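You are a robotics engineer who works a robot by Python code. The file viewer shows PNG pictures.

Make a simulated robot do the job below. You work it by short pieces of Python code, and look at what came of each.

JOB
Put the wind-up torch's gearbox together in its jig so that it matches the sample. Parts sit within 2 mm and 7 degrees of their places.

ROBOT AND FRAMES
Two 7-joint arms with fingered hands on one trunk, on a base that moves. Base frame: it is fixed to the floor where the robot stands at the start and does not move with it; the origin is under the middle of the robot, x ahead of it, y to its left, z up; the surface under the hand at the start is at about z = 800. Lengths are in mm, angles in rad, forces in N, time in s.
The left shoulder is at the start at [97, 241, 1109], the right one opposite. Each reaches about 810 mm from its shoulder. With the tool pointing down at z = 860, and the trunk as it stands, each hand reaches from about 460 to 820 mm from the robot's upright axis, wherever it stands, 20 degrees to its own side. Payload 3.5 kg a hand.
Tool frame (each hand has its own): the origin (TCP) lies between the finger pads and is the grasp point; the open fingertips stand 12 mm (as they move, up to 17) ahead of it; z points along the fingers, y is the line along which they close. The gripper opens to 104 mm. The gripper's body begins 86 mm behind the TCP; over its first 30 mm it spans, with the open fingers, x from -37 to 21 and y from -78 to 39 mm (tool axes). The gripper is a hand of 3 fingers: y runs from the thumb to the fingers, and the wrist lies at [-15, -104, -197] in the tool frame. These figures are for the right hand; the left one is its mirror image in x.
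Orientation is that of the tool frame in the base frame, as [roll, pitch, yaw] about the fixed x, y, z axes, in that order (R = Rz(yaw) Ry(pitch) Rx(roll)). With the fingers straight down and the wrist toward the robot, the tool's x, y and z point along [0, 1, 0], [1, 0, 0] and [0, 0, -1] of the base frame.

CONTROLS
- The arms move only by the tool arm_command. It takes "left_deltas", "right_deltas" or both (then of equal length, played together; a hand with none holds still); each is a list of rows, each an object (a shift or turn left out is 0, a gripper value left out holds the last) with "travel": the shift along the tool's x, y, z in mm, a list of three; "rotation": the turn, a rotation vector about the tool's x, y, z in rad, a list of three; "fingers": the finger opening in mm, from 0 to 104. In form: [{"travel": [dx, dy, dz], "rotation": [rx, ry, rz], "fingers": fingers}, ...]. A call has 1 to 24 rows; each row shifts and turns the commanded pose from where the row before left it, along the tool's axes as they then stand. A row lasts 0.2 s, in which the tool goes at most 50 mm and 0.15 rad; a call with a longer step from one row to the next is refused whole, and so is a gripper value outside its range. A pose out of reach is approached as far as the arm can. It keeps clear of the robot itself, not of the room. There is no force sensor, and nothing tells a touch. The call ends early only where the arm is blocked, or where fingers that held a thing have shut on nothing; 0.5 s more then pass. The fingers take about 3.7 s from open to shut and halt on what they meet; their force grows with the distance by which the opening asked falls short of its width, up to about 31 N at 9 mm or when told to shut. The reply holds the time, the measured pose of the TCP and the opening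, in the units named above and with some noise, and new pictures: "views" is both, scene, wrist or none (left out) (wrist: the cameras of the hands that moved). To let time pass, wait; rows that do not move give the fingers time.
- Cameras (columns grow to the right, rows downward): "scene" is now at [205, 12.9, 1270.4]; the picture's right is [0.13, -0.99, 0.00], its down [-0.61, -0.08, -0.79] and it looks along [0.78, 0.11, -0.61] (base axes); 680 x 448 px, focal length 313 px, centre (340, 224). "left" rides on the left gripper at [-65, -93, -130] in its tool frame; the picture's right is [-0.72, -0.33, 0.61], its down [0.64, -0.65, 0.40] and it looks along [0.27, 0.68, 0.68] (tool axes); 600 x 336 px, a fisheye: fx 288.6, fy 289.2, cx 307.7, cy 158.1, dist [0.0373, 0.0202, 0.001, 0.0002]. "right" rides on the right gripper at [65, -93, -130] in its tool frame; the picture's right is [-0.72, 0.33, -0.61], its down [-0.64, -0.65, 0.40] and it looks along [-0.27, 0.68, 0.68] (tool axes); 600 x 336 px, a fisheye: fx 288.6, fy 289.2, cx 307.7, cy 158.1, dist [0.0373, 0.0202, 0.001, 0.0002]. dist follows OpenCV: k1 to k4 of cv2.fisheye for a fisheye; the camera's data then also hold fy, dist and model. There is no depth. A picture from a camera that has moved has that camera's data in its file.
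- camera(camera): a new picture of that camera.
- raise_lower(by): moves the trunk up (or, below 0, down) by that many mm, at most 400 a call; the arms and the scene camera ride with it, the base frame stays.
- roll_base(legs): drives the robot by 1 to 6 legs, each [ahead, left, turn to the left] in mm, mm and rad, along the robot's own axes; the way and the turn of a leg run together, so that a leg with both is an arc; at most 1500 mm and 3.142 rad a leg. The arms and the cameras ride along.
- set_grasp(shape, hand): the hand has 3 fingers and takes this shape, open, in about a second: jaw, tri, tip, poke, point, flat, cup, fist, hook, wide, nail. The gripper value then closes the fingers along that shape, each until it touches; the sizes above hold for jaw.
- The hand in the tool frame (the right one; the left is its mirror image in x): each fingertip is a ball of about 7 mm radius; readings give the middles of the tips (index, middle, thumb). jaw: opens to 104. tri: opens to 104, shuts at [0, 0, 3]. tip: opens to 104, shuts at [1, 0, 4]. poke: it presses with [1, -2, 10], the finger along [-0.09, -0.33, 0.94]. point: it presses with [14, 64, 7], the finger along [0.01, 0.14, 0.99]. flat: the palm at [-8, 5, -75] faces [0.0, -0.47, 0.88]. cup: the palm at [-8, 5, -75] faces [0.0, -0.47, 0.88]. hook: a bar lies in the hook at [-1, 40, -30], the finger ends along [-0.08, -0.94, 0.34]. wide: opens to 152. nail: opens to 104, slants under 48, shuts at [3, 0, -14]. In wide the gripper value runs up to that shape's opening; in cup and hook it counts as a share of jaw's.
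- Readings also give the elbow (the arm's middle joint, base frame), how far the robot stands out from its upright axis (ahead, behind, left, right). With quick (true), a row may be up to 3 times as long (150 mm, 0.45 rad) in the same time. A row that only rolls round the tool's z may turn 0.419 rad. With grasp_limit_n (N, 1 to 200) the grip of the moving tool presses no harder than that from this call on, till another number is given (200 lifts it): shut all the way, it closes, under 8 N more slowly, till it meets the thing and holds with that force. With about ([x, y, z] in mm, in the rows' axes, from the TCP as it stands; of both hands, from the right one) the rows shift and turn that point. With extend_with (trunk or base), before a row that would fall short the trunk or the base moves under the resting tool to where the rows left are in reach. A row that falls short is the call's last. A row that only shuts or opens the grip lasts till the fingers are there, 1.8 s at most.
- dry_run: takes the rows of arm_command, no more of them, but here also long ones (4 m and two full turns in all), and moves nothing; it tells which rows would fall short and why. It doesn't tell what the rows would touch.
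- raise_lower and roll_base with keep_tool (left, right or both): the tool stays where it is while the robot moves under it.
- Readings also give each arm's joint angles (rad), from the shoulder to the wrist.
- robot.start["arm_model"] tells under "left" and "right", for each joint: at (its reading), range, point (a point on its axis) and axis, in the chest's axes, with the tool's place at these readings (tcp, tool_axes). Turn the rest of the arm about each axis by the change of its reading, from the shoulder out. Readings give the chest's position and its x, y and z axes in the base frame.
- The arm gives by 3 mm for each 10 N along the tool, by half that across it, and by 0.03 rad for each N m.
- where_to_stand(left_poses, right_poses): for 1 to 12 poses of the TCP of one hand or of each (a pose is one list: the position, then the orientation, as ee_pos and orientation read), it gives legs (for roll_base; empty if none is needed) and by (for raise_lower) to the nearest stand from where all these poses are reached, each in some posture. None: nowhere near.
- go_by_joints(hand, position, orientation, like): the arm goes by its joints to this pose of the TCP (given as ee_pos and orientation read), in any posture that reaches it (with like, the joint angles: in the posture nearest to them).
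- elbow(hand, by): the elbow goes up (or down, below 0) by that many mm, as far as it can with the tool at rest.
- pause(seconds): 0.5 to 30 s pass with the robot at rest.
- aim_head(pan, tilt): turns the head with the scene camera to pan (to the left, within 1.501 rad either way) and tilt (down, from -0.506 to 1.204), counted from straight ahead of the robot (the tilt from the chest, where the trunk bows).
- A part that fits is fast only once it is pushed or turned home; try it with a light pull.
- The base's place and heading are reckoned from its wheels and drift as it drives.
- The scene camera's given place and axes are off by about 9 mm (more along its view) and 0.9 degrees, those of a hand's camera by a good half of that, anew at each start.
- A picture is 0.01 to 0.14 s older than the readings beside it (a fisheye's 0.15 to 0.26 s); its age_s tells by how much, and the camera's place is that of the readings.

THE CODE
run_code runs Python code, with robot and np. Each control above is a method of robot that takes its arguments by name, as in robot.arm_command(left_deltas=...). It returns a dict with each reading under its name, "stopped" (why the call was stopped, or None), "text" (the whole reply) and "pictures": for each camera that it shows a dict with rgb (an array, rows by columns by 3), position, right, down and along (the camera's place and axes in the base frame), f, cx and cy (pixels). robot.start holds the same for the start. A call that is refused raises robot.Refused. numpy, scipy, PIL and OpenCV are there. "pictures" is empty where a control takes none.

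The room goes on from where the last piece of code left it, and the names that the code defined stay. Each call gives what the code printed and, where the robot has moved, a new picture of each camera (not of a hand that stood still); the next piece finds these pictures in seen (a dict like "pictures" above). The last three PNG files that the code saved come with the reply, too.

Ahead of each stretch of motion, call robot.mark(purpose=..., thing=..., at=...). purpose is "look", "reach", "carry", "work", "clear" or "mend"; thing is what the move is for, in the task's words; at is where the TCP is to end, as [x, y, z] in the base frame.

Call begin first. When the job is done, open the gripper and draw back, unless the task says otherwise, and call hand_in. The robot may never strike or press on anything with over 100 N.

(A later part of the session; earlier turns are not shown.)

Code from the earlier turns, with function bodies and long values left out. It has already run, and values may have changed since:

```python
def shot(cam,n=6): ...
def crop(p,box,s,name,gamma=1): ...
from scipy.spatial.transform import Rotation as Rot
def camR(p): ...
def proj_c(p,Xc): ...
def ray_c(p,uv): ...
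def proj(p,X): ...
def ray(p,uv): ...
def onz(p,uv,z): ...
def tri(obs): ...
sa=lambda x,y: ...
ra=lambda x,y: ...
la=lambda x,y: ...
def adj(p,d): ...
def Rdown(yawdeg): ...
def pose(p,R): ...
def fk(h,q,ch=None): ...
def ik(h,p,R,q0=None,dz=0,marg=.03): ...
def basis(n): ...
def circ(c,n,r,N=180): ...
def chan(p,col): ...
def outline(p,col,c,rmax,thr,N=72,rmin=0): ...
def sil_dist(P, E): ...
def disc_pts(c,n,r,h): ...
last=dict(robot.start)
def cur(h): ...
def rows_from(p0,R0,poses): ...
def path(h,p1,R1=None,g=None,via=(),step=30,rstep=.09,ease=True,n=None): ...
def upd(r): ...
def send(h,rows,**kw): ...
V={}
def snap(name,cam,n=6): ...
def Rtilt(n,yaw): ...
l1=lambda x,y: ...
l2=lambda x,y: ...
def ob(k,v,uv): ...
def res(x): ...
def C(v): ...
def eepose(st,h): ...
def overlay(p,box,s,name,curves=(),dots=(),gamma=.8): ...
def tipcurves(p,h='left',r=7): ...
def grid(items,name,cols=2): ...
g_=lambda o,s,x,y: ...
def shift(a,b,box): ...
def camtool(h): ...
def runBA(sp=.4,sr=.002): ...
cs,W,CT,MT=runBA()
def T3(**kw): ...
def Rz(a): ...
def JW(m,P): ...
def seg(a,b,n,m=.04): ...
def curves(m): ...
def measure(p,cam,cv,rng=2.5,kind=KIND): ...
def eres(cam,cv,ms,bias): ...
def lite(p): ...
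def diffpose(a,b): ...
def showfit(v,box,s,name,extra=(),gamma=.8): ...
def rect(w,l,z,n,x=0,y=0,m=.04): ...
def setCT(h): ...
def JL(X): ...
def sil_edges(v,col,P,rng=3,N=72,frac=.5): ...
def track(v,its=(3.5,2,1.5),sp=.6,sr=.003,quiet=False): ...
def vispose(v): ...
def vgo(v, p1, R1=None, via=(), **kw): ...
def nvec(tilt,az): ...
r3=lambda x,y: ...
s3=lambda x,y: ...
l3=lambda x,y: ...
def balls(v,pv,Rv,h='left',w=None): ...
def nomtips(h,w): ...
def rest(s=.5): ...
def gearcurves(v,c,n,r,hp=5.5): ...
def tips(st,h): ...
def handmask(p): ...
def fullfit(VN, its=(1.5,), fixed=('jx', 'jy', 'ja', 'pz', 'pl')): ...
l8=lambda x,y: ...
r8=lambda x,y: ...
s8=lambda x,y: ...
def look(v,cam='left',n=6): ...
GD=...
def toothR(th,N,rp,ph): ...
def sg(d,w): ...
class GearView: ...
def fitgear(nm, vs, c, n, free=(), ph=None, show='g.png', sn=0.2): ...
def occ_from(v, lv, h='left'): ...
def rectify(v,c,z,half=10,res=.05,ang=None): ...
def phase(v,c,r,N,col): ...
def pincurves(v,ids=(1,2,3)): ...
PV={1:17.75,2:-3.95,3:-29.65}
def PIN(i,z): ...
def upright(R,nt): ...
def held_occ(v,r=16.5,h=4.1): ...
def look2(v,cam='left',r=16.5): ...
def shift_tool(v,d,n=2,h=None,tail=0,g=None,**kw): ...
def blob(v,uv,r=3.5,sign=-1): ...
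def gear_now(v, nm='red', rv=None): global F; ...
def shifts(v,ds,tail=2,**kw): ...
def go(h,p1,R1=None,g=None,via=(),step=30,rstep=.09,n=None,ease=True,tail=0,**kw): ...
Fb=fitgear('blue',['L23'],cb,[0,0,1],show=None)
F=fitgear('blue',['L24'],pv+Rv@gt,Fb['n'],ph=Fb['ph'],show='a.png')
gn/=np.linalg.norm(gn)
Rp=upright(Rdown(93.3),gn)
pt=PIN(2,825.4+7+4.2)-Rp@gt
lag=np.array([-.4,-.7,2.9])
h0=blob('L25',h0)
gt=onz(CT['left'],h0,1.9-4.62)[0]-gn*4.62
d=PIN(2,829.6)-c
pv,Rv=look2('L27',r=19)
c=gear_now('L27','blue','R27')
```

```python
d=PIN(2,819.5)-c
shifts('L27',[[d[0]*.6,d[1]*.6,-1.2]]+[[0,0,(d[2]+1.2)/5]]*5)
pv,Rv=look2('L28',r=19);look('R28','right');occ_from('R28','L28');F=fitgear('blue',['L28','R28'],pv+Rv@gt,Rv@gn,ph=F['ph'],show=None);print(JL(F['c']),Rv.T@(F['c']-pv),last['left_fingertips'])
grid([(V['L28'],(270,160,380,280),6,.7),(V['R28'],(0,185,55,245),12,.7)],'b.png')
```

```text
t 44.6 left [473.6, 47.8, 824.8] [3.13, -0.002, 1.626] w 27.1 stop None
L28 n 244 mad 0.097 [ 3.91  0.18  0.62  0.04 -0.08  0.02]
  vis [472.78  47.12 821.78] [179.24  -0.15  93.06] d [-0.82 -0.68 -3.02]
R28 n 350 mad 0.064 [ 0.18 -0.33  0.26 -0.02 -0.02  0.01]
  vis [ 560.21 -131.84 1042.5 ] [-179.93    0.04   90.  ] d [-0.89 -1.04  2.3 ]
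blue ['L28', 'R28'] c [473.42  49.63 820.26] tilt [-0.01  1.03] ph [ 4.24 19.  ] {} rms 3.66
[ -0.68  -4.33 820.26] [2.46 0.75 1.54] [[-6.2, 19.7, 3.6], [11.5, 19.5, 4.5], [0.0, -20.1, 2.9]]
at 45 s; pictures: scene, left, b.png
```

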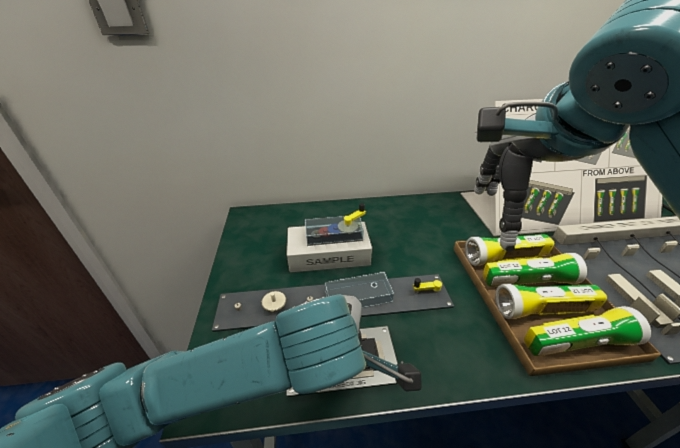

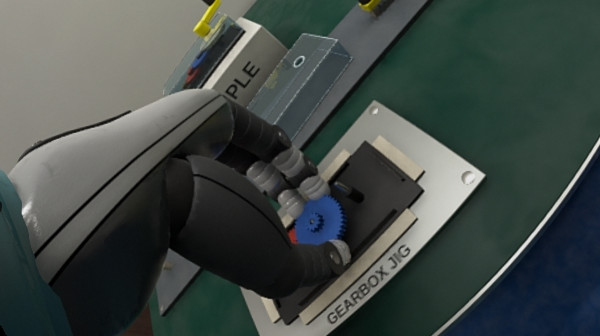

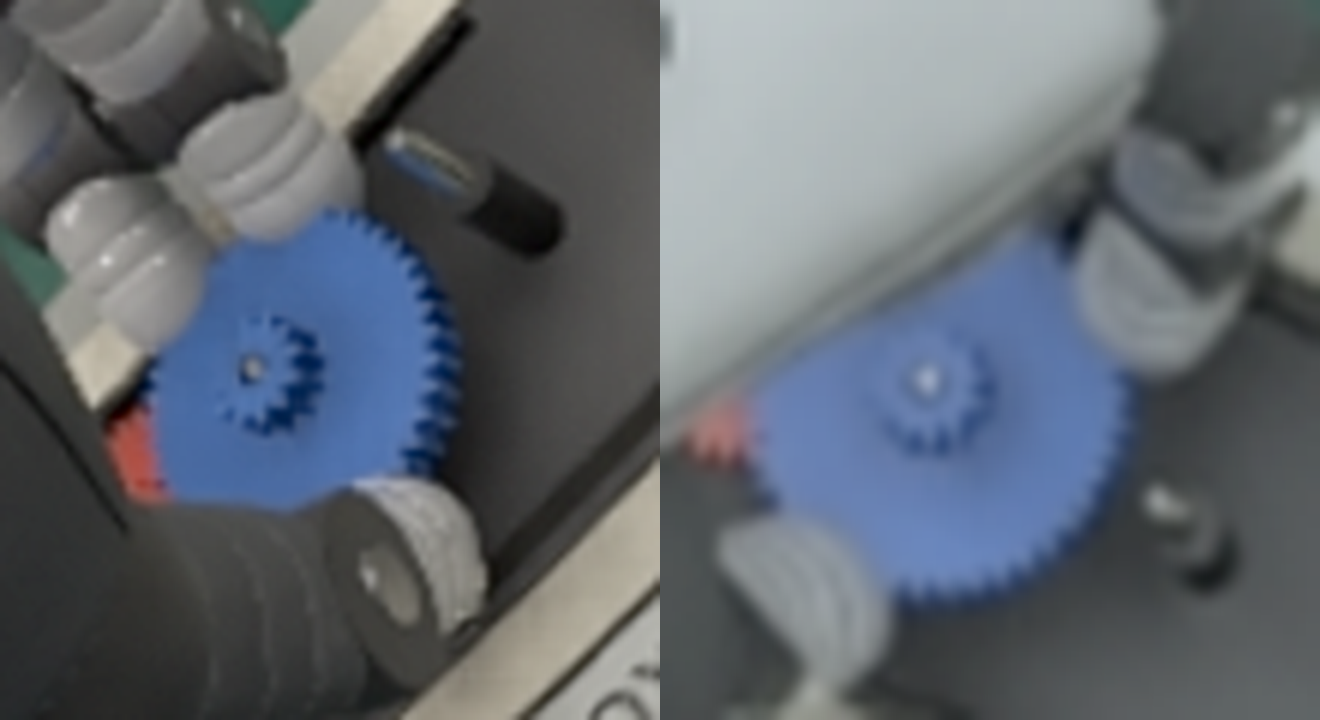

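```python
robot.mark(purpose='work',thing='blue gear',at=[float(v) for v in pv+[.4,.3,-.8]])
shifts('L28',[[.3,.3,-.8]],tail=1)
robot.mark(purpose='clear',thing='blue gear',at=[float(v) for v in pv+[8,15,48]])
tr=lambda d,**k:{'travel':[float(a) for a in Rv.T@np.array(d,float)],**k}
send('left',[{'fingers':42},tr([0,0,5],fingers=54),tr([0,0,12]),tr([1,3,16]),tr([7,12,16])])
pv,Rv=look('L29');look('R29','right');F=fitgear('blue',['L29','R29'],F['c'],[0,0,1],ph=F['ph'],show=None);print(JL(F['c']));Fblue=F
q=proj(cs['L29'],F['c'])[0].astype(int)
grid([(V['L29'],(q[0]-55,q[1]-50,q[0]+45,q[1]+70),6,.7),(V['R29'],(0,185,50,245),12,.7)],'b.png')
GD['cream'].update(N=52,rp=21.,h=4.1,hp=18.,rs=3.4)
Fc=fitgear('cream',['L1','L20','L21','L22','R0'],[558.26,190,816],[0,0,1],free=('rp','h','hp','rs'),show='a.png')
```

```text
t 45.1 left [473.5, 47.8, 824.7] [3.13, -0.002, 1.626] w 27.1 stop None
t 47.4 left [482.0, 63.8, 873.3] [3.13, -0.002, 1.626] w 53.8 stop None
L29 n 321 mad 0.097 [ 6.27  0.43  0.12  0.17 -0.09 -0.09]
  vis [481.11  61.16 868.18] [179.11   0.01  93.09] d [-0.89 -2.64 -5.12]
R29 n 391 mad 0.066 [ 0.71 -0.71  0.28 -0.06 -0.08 -0.01]
  vis [ 560.5  -131.93 1042.84] [-179.86    0.03   90.02] d [-0.6  -1.13  2.64]
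blue ['L29', 'R29'] c [474.4   49.72 820.13] tilt [-1.1  -0.16] ph [ 3.94 19.1 ] {} rms 6.46
[  0.29  -4.49 820.13]
cream ['L1', 'L20', 'L21', 'L22', 'R0'] c [558.7  190.13 815.51] tilt [-0.43  0.1 ] ph [     1.23 -40954.47] {'rp': np.float64(21.02), 'h': np.float64(3.7), 'hp': np.float64(18.85), 'rs': np.float64(4.05)} rms 5.39
at 47 s; pictures: scene, left, b.png
```

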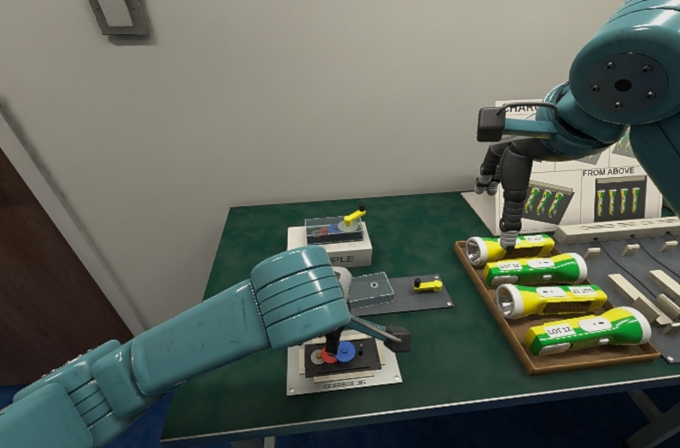

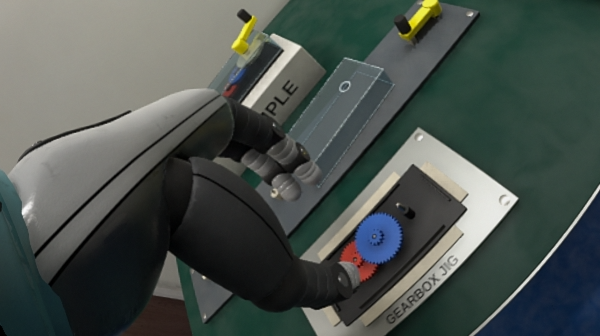

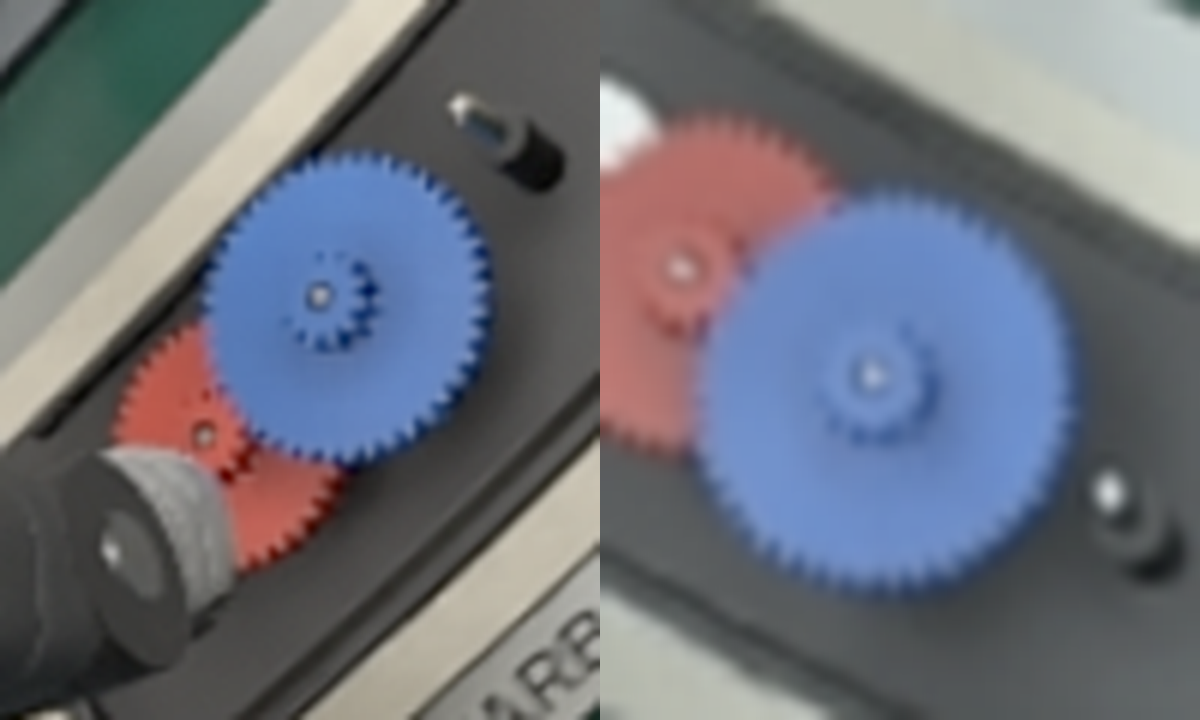

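```python
PV.update({1:17.65,2:-4.2,3:-29.95});GD['cream']=Fc['g'];cc=Fc['c'].copy();Rc=Rdown(95);gb=np.array([2.5,.6,1.5]);pc=cc-Rc@gb
robot.mark(purpose='reach',thing='cream gear',at=[float(v) for v in pc])
vgo('L29',pc+[0,0,16]-np.array([.5,1.5,1.5]),Rc,via=[pv+[25,45,15],pc+[0,-3,62]],g=54,step=22,tail=2)
pv,Rv=look('L30');print(Rv.T@(cc-pv))
it=[]
for v in('L3','L21','L24','L30'):
    q=proj(cs[v],cc+[0,0,10])[0].astype(int);it.append((V[v],(q[0]-25,q[1]-25,q[0]+25,q[1]+25),12,1.3))
grid(it,'a.png')
it=[]
for v in('L3','L19','L29','R0'):
    q=proj(cs[v],[629,-88,818])[0].astype(int);it.append((V[v],(q[0]-35,q[1]-30,q[0]+35,q[1]+30),9,.8))
grid(it,'b.png')
it=[]
for v in('L2','L12','L29','R0'):
    q=proj(cs[v],[740,62,885])[0].astype(int);it.append((V[v],(q[0]-35,q[1]-30,q[0]+35,q[1]+30),9,.8))
grid(it,'c.png')
```

```text
t 49.6 left [558.6, 189.7, 835.2] [-3.136, 0.0, 1.666] w 53.8 stop None
L30 n 219 mad 0.106 [ 1.99 -0.82  1.72  0.08  0.13 -0.02]
  vis [559.57 189.82 831.93] [-179.7     0.09   95.32] d [ 0.97  0.12 -3.27]
[ 0.41 -0.76 16.42]
at 50 s; pictures: scene, left, a.png, b.png, c.png
```

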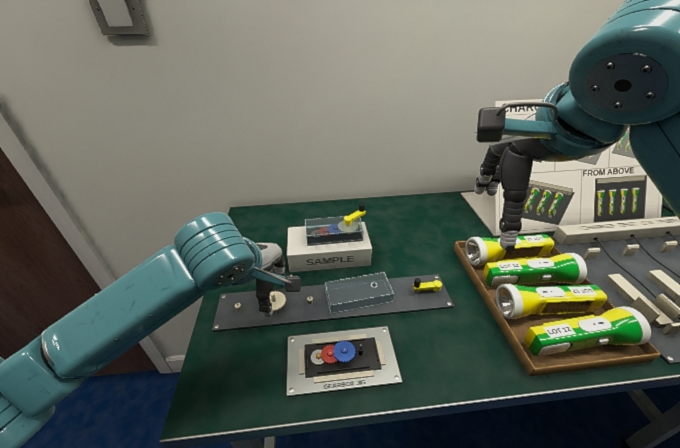

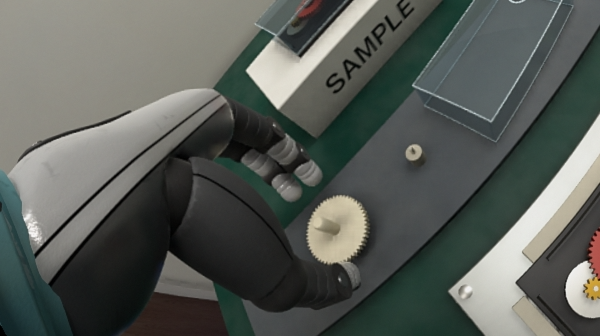

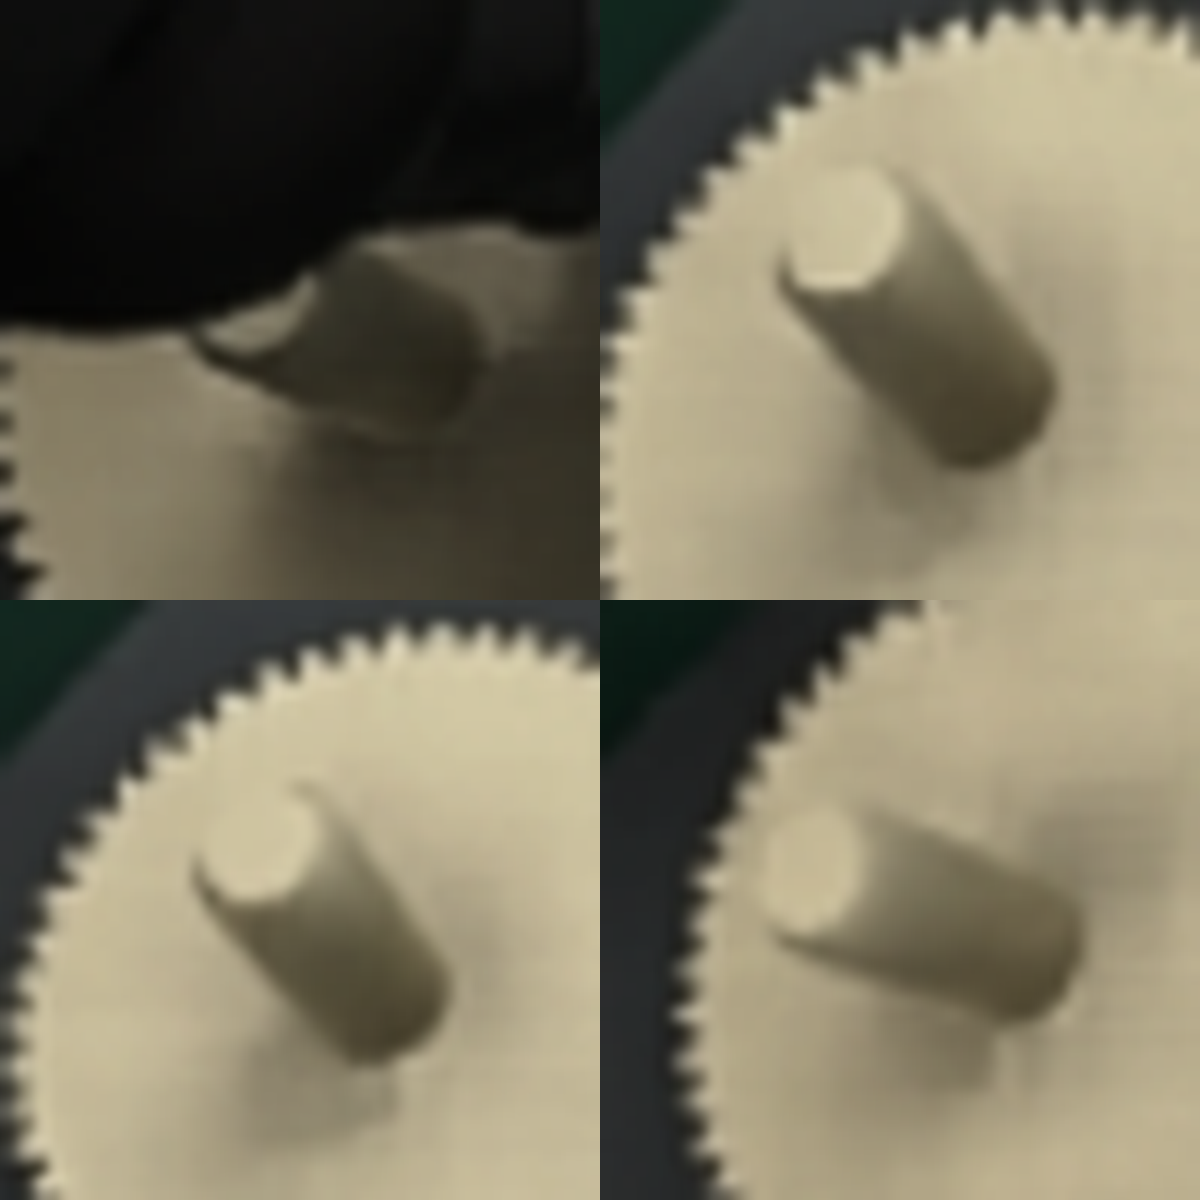

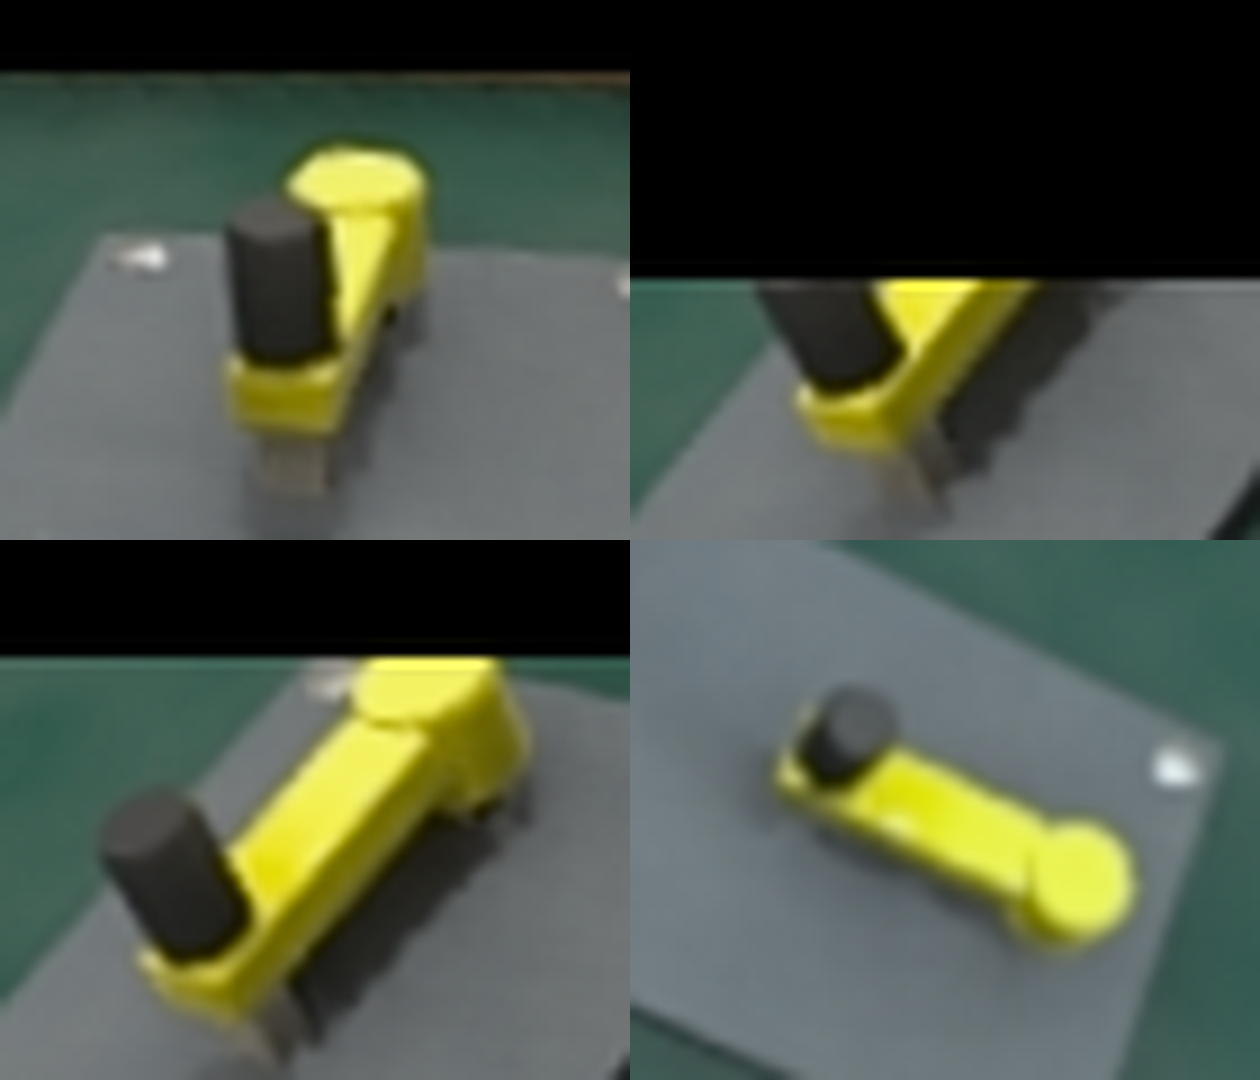

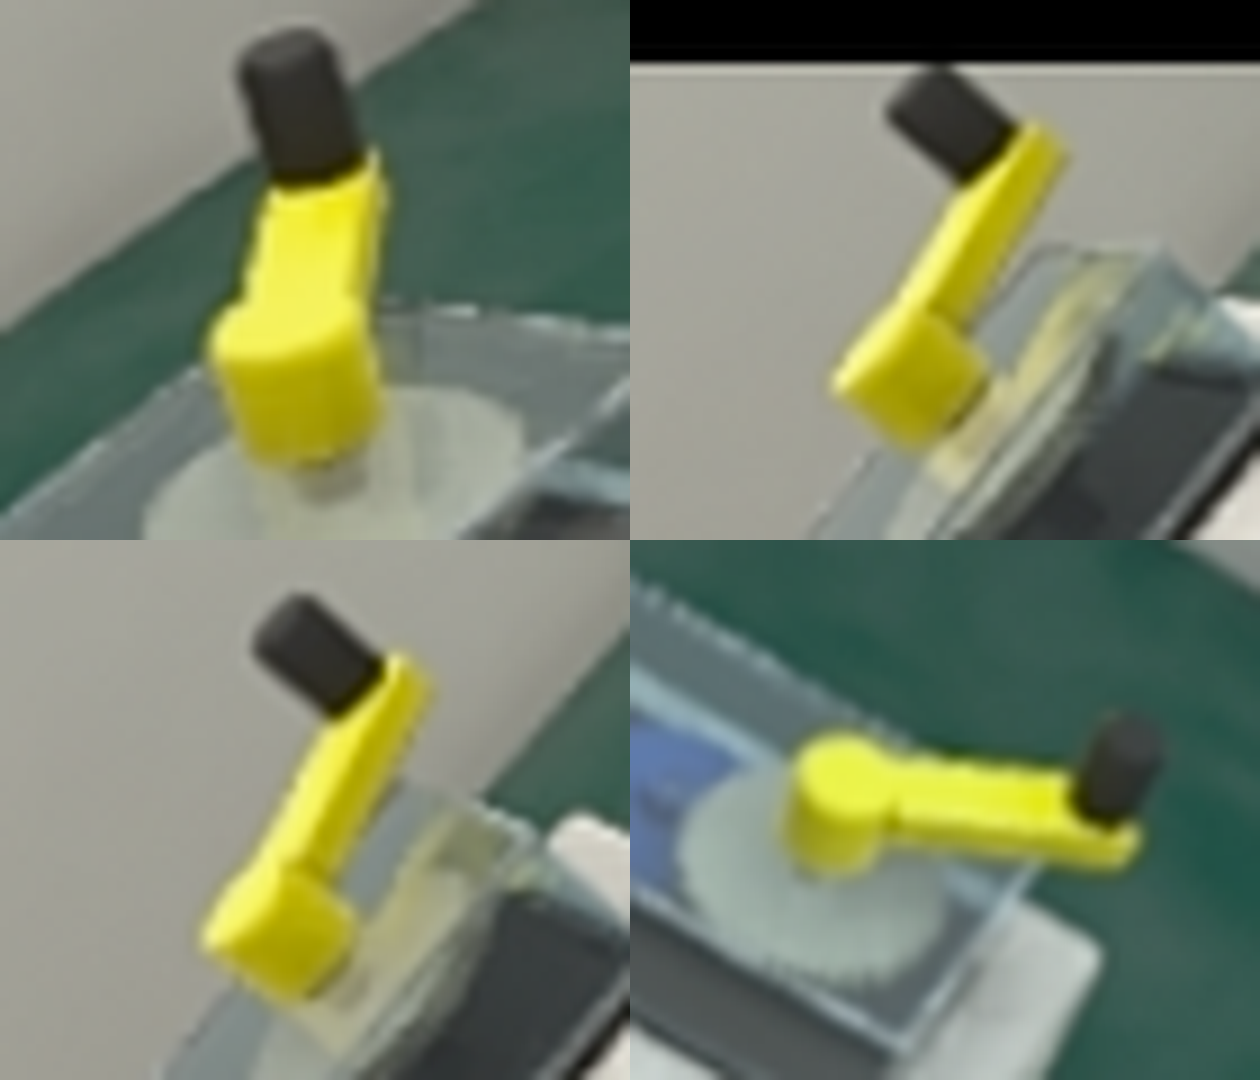

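```python
Fc=fitgear('cream',['L20','L21','L30'],cc,[0,0,1],ph=(Fc['ph'][0],0),show=None);cc=Fc['c'].copy()
d=cc-Rv@gb-pv;print(d)
shifts('L30',[[d[0]*.5,d[1]*.5,d[2]*.3],[d[0]*.2,d[1]*.3,d[2]*.35],[0,0,d[2]*.25],[0,0,d[2]*.1]])
pv,Rv=look('L31');print(Rv.T@(cc-pv))
```

```text
cream ['L20', 'L21', 'L30'] c [558.56 190.12 815.8 ] tilt [-0.36 -0.19] ph [1.29 0.  ] {} rms 5.54
[ -1.37  -2.24 -14.62]
t 50.9 left [558.3, 187.2, 820.4] [-3.136, 0.0, 1.666] w 53.8 stop None
L31 n 195 mad 0.119 [ 0.71  0.25  1.84  0.08  0.2  -0.03]
  vis [558.6  187.9  817.05] [-179.69    0.05   95.31] d [ 0.3   0.7  -3.35]
[2.21 0.18 1.25]
at 51 s; pictures: scene, left
```

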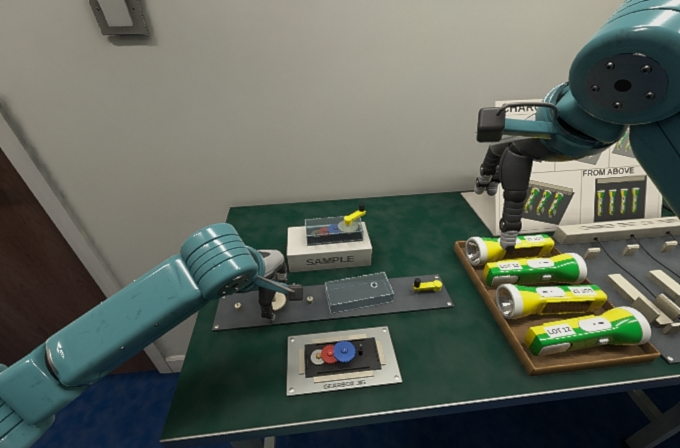

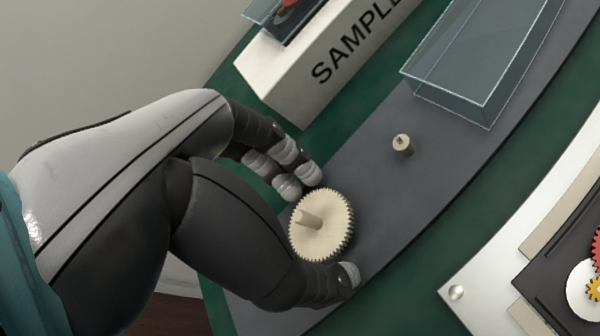

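```python
r=send('left',[{'fingers':0},{'fingers':0}],grasp_limit_n=7);print(r['left_fingertips'])
pv,Rv=look('L32');F=fitgear('cream',['L32'],cc,[0,0,1],show=None);gt=Rv.T@(F['c']-pv);print(gt)
if r['stopped'] is None and 32<r['left_gripper_width']<44 and np.degrees(np.hypot(*F['n'][:2]))<6:
    robot.mark(purpose='carry',thing='cream gear',at=[float(v) for v in PIN(3,826)])
    r=send('left',[{'travel':[0,0,-3]},{'travel':[0,0,-6]},{'travel':[-1,-1,-10]},{'travel':[-4,-3,-12]}])
    pv,Rv=look('L33');look('R33','right');occ_from('R33','L33')
    F=fitgear('cream',['L33'],pv+Rv@gt,F['n'],ph=(F['ph'][0],0),show='a.png');print(Rv.T@(F['c']-pv),Rv.T@F['n'],r['left_fingertips'])
```

```text
t 52.6 left [558.3, 187.2, 820.5] [-3.138, 0.0, 1.666] w 33.4 stop None
[[-6.4, 24.0, 4.5], [11.5, 22.2, 3.6], [0.5, -26.3, 3.5]]
L32 n 187 mad 0.102 [ 0.91  0.16  1.74  0.1   0.16 -0.05]
  vis [558.57 187.7  817.12] [-179.75    0.05   95.31] d [ 0.27  0.5  -3.38]
cream ['L32'] c [558.96 190.82 815.13] tilt [-0.51 -0.29] ph [2.13 0.  ] {} rms 5.81
[3.07 0.69 1.99]
t 53.8 left [552.3, 183.8, 851.5] [-3.138, 0.0, 1.666] w 33.1 stop None
L33 n 266 mad 0.160 [ 2.08 -0.59  4.5  -0.14  0.16  0.07]
  vis [555.34 184.02 846.34] [-179.51   -0.03   95.24] d [ 3.04  0.22 -5.16]
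R33 n 394 mad 0.085 [ 0.41 -0.65  0.59 -0.09 -0.07 -0.03]
  vis [ 560.53 -131.92 1042.53] [-179.84    0.06   90.  ] d [-0.57 -1.12  2.23]
cream ['L33'] c [555.4  186.73 845.18] tilt [ 0.84 -2.46] ph [1.09 0.  ] {} rms 5.78
[2.69 0.32 1.16] [-0.04  0.   -1.  ] [[-7.0, 23.8, 3.8], [11.5, 22.2, 3.6], [0.3, -26.3, 2.1]]
at 54 s; pictures: scene, left, a.png
```

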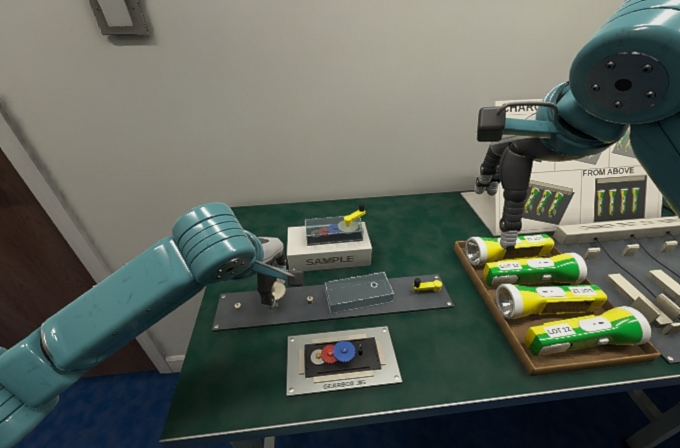

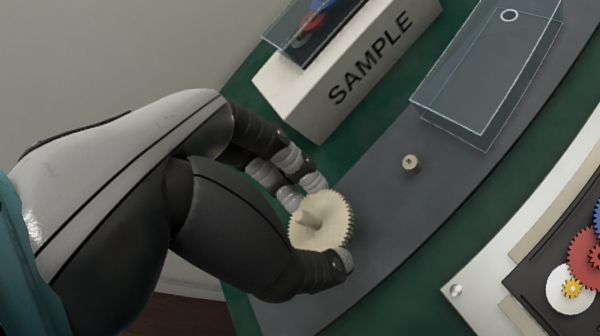

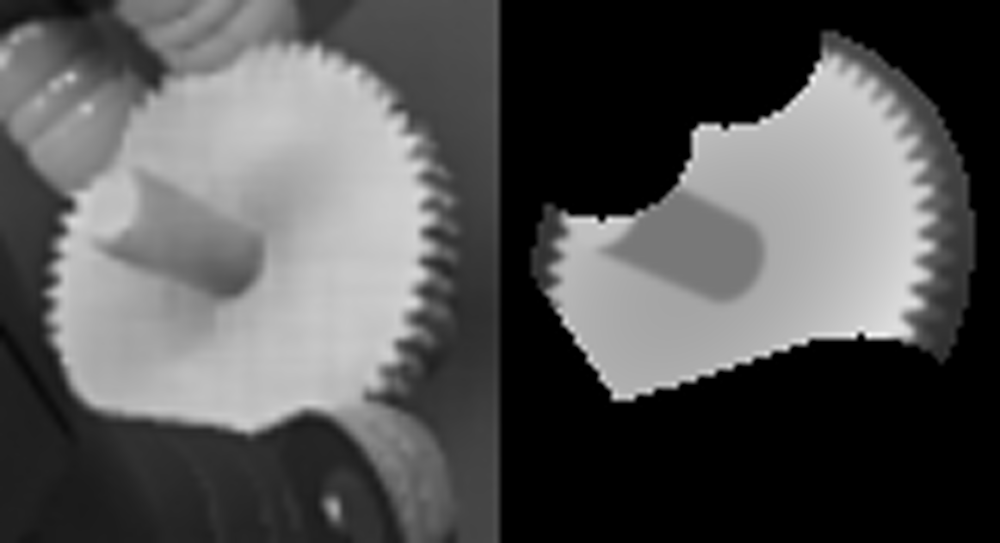

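```python
gt=Rv.T@(F['c']-pv);gn=Rv.T@F['n']
Rp=upright(Rdown(90),gn);pt=PIN(3,832+7+4.1)-Rp@gt;lag=np.array([-.2,-1.2,1.8])
vgo('L33',pt-lag,Rp,via=[pv+[-15,-25,22],pt+[8,22,25]],step=22,tail=2)
def look3(v,cam='left',r=23):
    snap(v,cam);V[v]['skip']=['boss','motor'];held_occ(v,r);track(v,sp=2,its=(6,4,3,2,1.5));V[v]['occ']=[]
    pv,Rv=vispose(v);print('  vis',pv,np.degrees(Rot.from_matrix(Rv).as_euler('xyz')),'d',pv-last[cam+'_ee_pos']);return pv,Rv
pv,Rv=look3('L34');look('R34','right');occ_from('R34','L34')
F=fitgear('cream',['L34','R34'],pv+Rv@gt,Rv@gn,show='a.png');print(JL(F['c']),JL(pv+Rv@gt),Rv.T@(F['c']-pv),Rv.T@F['n'])
def creamcurves(v,F): return [proj(cs[v],circ(F['c']+F['n']*d,F['n'],r)) for d,r in((0,21.8),(0,3.7),(18.3,3))]
overlay(V['L34'],(270,160,380,280),8,'b.png',creamcurves('L34',F));overlay(V['R34'],(5,190,75,255),14,'c.png',creamcurves('R34',F))
```

```text
t 56.1 left [477.3, 20.2, 848.9] [3.136, 0.047, 1.57] w 33.5 stop None
L34 n 175 mad 0.101 [ 2.85 -0.23  0.73  0.08 -0.03  0.06]
  vis [477.21  19.26 844.52] [179.59   2.63  89.94] d [-0.09 -0.94 -4.38]
R34 n 325 mad 0.076 [ 0.18 -0.37  0.21 -0.04 -0.03 -0.01]
  vis [ 560.25 -131.82 1042.53] [-179.91    0.05   90.  ] d [-0.85 -1.02  2.33]
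cream ['L34', 'R34'] c [476.78  21.51 844.33] tilt [-0.39  0.88] ph [2.6 0. ] {} rms 7.22
[ -4.35 -32.41 844.33] [ -3.51 -32.23 843.24] [ 2.25 -0.44  0.09] [-0.03  0.   -1.  ]
at 56 s; pictures: scene, left, a.png, b.png, c.png
```

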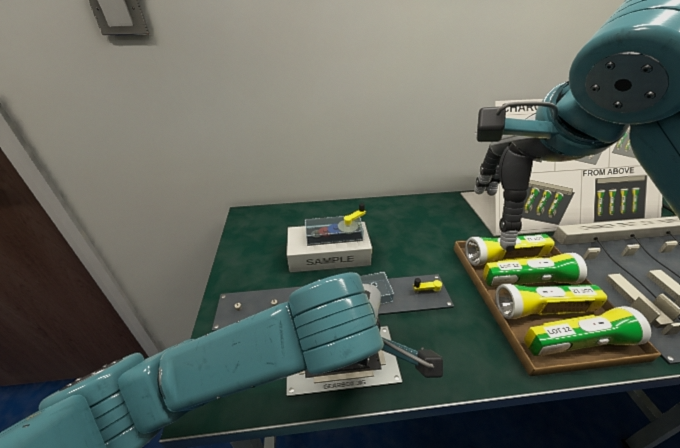

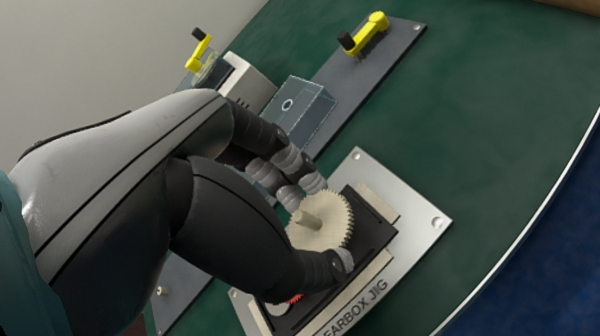

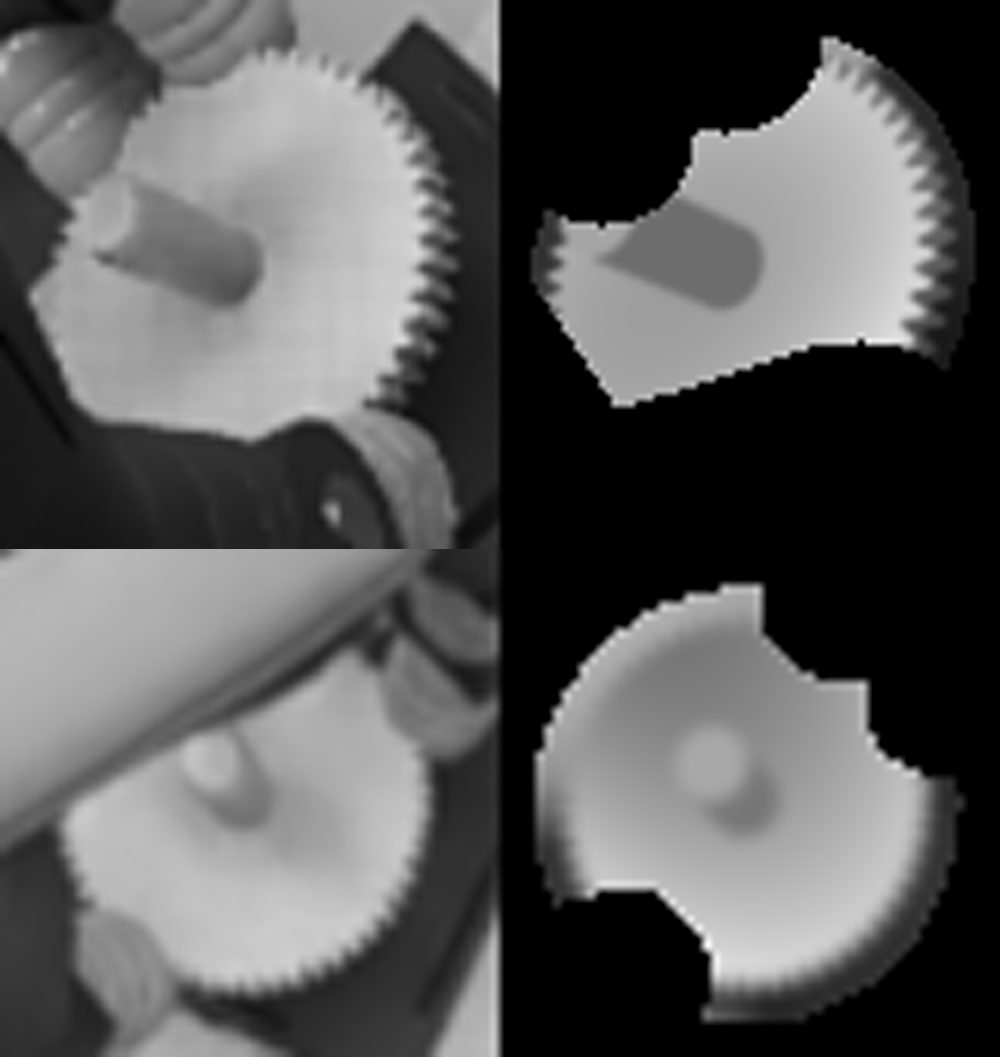

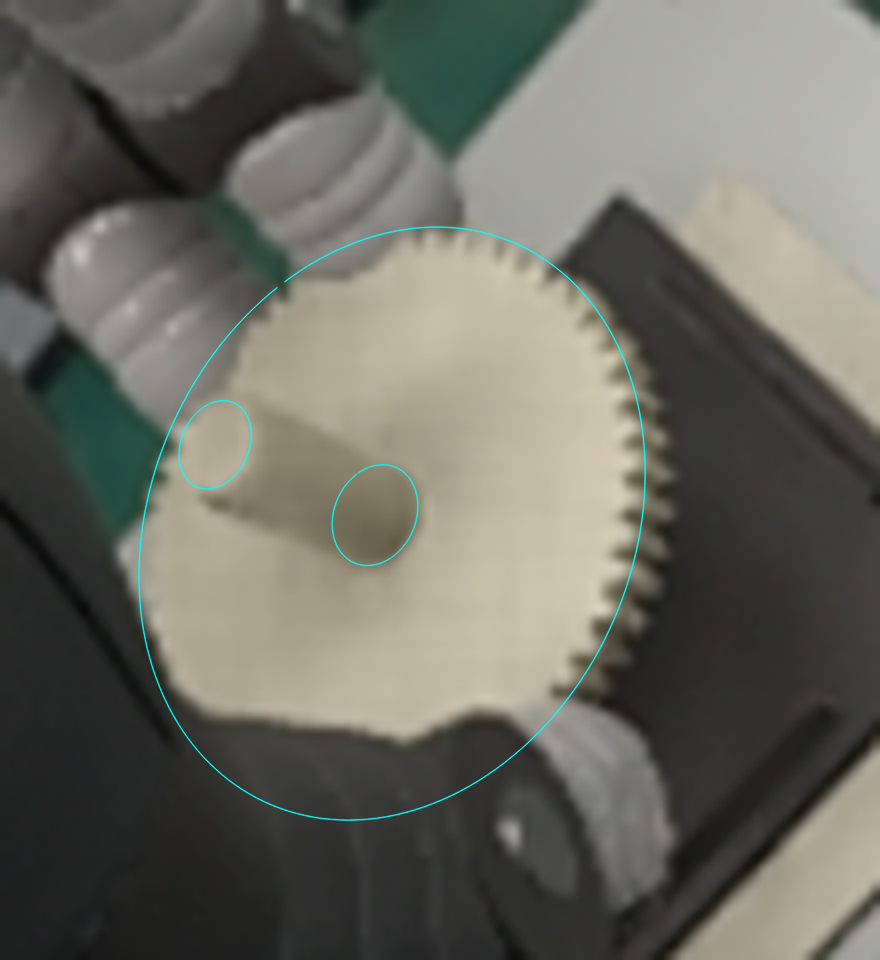

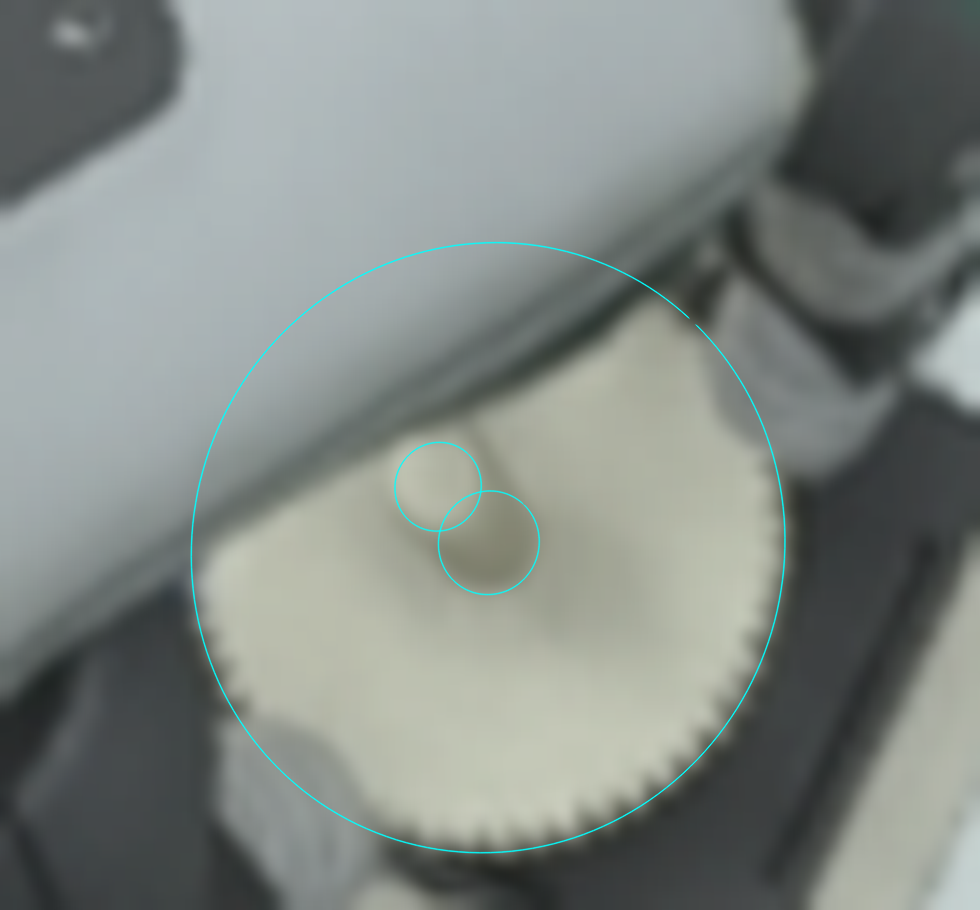

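```python
PALM=(onz(cs['R34'],[[0,245],[62,207],[62,170],[0,170]],pv[2]+75)-pv)@Rv
def stereo(v,rv,nm):
    global F
    pv,Rv=vispose(v)
    if rv not in V: look(rv,'right')
    occ_from(rv,v);V[rv]['occ'].append(proj(cs[rv],pv+PALM@Rv.T))
    F=fitgear(nm,[v,rv],pv+Rv@gt,Rv@gn,ph=(F['ph'][0],0),show=None);print('  stereo',JL(F['c']),'hand',JL(pv+Rv@gt),Rv.T@(F['c']-pv));return F['c']
c=stereo('L34','R34','cream');gt=Rv.T@(c-pv);gn=Rv.T@F['n']
d=PIN(3,839.5)-c
shifts('L34',[[d[0]*.55,d[1]*.55,d[2]*.3],[d[0]*.35,d[1]*.4,d[2]*.4],[0,0,d[2]*.3]])
pv,Rv=look3('L35');c=stereo('L35','R35','cream')
```

```text
cream ['L34', 'R34'] c [476.8   21.68 844.18] tilt [-0.2   0.36] ph [3.06 0.  ] {} rms 5.01
  stereo [ -4.28 -32.25 844.18] hand [ -3.51 -32.23 843.24] [ 2.44 -0.42  0.23]
t 57.2 left [481.1, 24.1, 842.7] [3.136, 0.047, 1.57] w 33.5 stop None
L35 n 179 mad 0.099 [ 3.86  0.3  -0.92  0.08  0.02 -0.11]
  vis [480.5   23.37 839.75] [179.64   2.66  89.95] d [-0.6  -0.73 -2.95]
R35 n 327 mad 0.063 [ 0.28 -0.35  0.21 -0.04 -0.04  0.  ]
  vis [ 560.26 -131.89 1042.56] [-179.91    0.04   90.  ] d [-0.94 -1.09  2.36]
cream ['L35', 'R35'] c [480.13  25.83 839.23] tilt [-0.17  0.8 ] ph [2.89 0.  ] {} rms 5.01
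  stereo [ -0.04 -29.05 839.23] hand [ -0.08 -29.08 839.4 ] [ 2.48 -0.38  0.4 ]
at 57 s; pictures: scene, left
```

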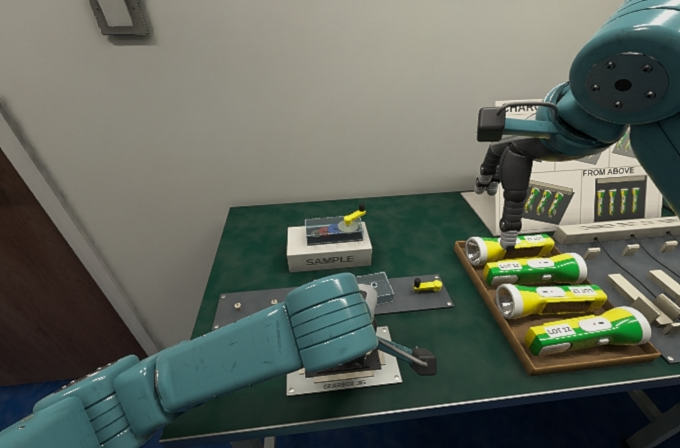

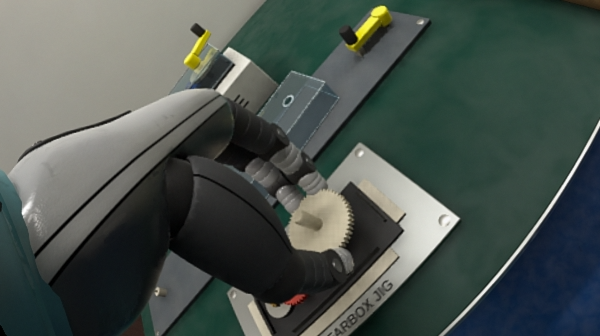

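```python
d=PIN(3,836.2)-c
shifts('L35',[[d[0]*.8,d[1]*.8,d[2]*.4],[0,0,d[2]*.6]])
pv,Rv=look3('L36');c=stereo('L36','R36','cream')
```

```text
t 58.1 left [482.0, 24.9, 839.8] [3.136, 0.047, 1.57] w 33.5 stop None
L36 n 172 mad 0.106 [ 4.62 -1.28 -1.08  0.13  0.   -0.09]
  vis [481.42  22.85 836.86] [179.59   2.66  89.93] d [-0.58 -2.05 -2.94]
R36 n 327 mad 0.065 [ 0.33 -0.28  0.23 -0.03 -0.04  0.  ]
  vis [ 560.26 -131.87 1042.56] [-179.91    0.04   90.  ] d [-0.94 -1.07  2.36]
cream ['L36', 'R36'] c [481.24  25.46 835.99] tilt [-0.4   0.78] ph [2.94 0.  ] {} rms 4.88
  stereo [  0.95 -29.69 835.99] hand [  0.68 -29.81 836.51] [ 2.64 -0.19  0.75]
at 58 s; pictures: scene
```

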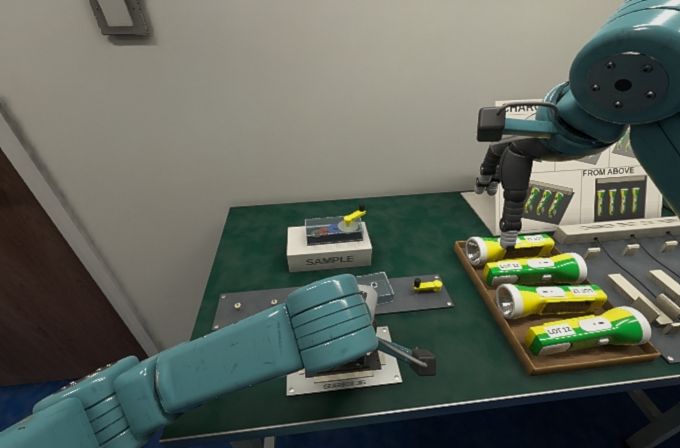

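```python
c=(c+pv+Rv@gt)/2;d=PIN(3,832)-c
shifts('L36',[[d[0]*.7,d[1]*.7,-.6],[0,0,-1.7],[0,0,-1.9]],tail=1)
pv,Rv=look3('L37');c=stereo('L37','R37','cream');print(last['left_fingertips'])
```

```text
t 59.1 left [482.6, 24.1, 836.2] [3.136, 0.047, 1.571] w 33.6 stop None
L37 n 173 mad 0.096 [ 3.63 -1.04 -0.74  0.21  0.01  0.05]
  vis [481.67  22.04 833.41] [179.6    2.63  89.95] d [-0.93 -2.06 -2.79]
R37 n 325 mad 0.071 [ 0.24 -0.26  0.33 -0.03 -0.03  0.01]
  vis [ 560.2  -131.86 1042.54] [-179.92    0.04   90.  ] d [-0.9  -1.16  2.34]
cream ['L37', 'R37'] c [481.38  24.67 832.53] tilt [0.07 1.27] ph [2.79 0.  ] {} rms 4.75
  stereo [  0.89 -30.48 832.53] hand [  0.73 -30.65 833.07] [ 2.67 -0.31  0.76]
[[-6.0, 22.8, 3.9], [11.5, 22.2, 3.6], [0.3, -26.3, 2.1]]
at 59 s; pictures: scene, left
```

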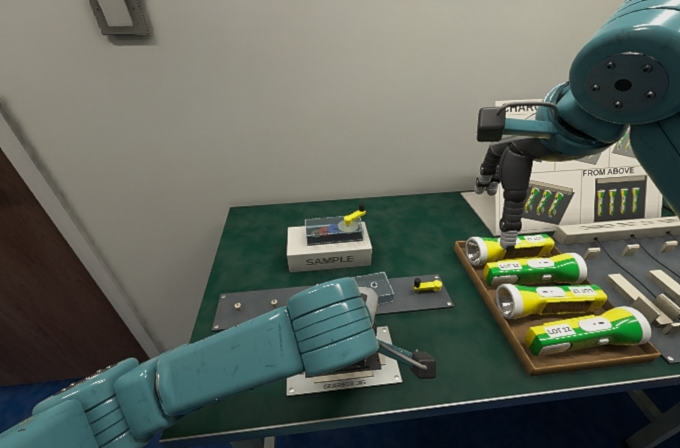

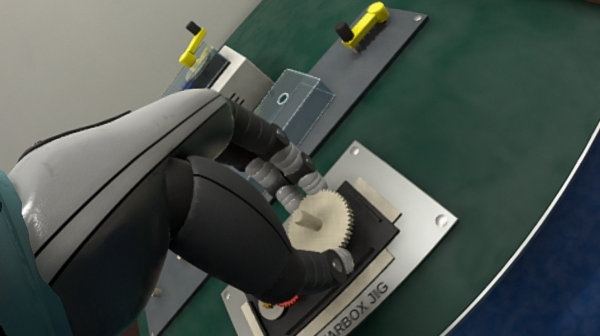

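```python
c=(c+pv+Rv@gt)/2;d=PIN(3,824.1)-c
shifts('L37',[[d[0]*.45,d[1]*.7,-1.2]]+[[0,0,(d[2]+1.2)/4]]*4)
pv,Rv=look3('L38');c=stereo('L38','R38','cream');print(last['left_fingertips'])
grid([(V['L38'],(270,160,380,280),6,.7),(V['R38'],(5,190,75,260),10,.7)],'b.png')
```

```text
t 60.5 left [482.6, 24.0, 829.0] [3.136, 0.047, 1.57] w 33.7 stop None
L38 n 155 mad 0.095 [ 3.77 -0.83  1.01  0.12 -0.09 -0.09]
  vis [481.76  22.72 824.62] [179.59   2.65  89.88] d [-0.84 -1.28 -4.38]
R38 n 321 mad 0.066 [ 0.15 -0.24  0.11 -0.02 -0.02  0.01]
  vis [ 559.97 -131.85 1042.67] [-179.94    0.04   90.  ] d [-1.03 -1.05  2.37]
cream ['L38', 'R38'] c [481.27  25.22 824.18] tilt [0.61 0.41] ph [2.66 0.  ] {} rms 4.64
  stereo [  0.92 -29.92 824.18] hand [  0.98 -30.02 824.27] [ 2.52 -0.5   0.32]
[[-6.0, 22.8, 3.9], [11.2, 22.4, 2.6], [0.3, -26.3, 2.1]]
at 61 s; pictures: scene, left, b.png
```

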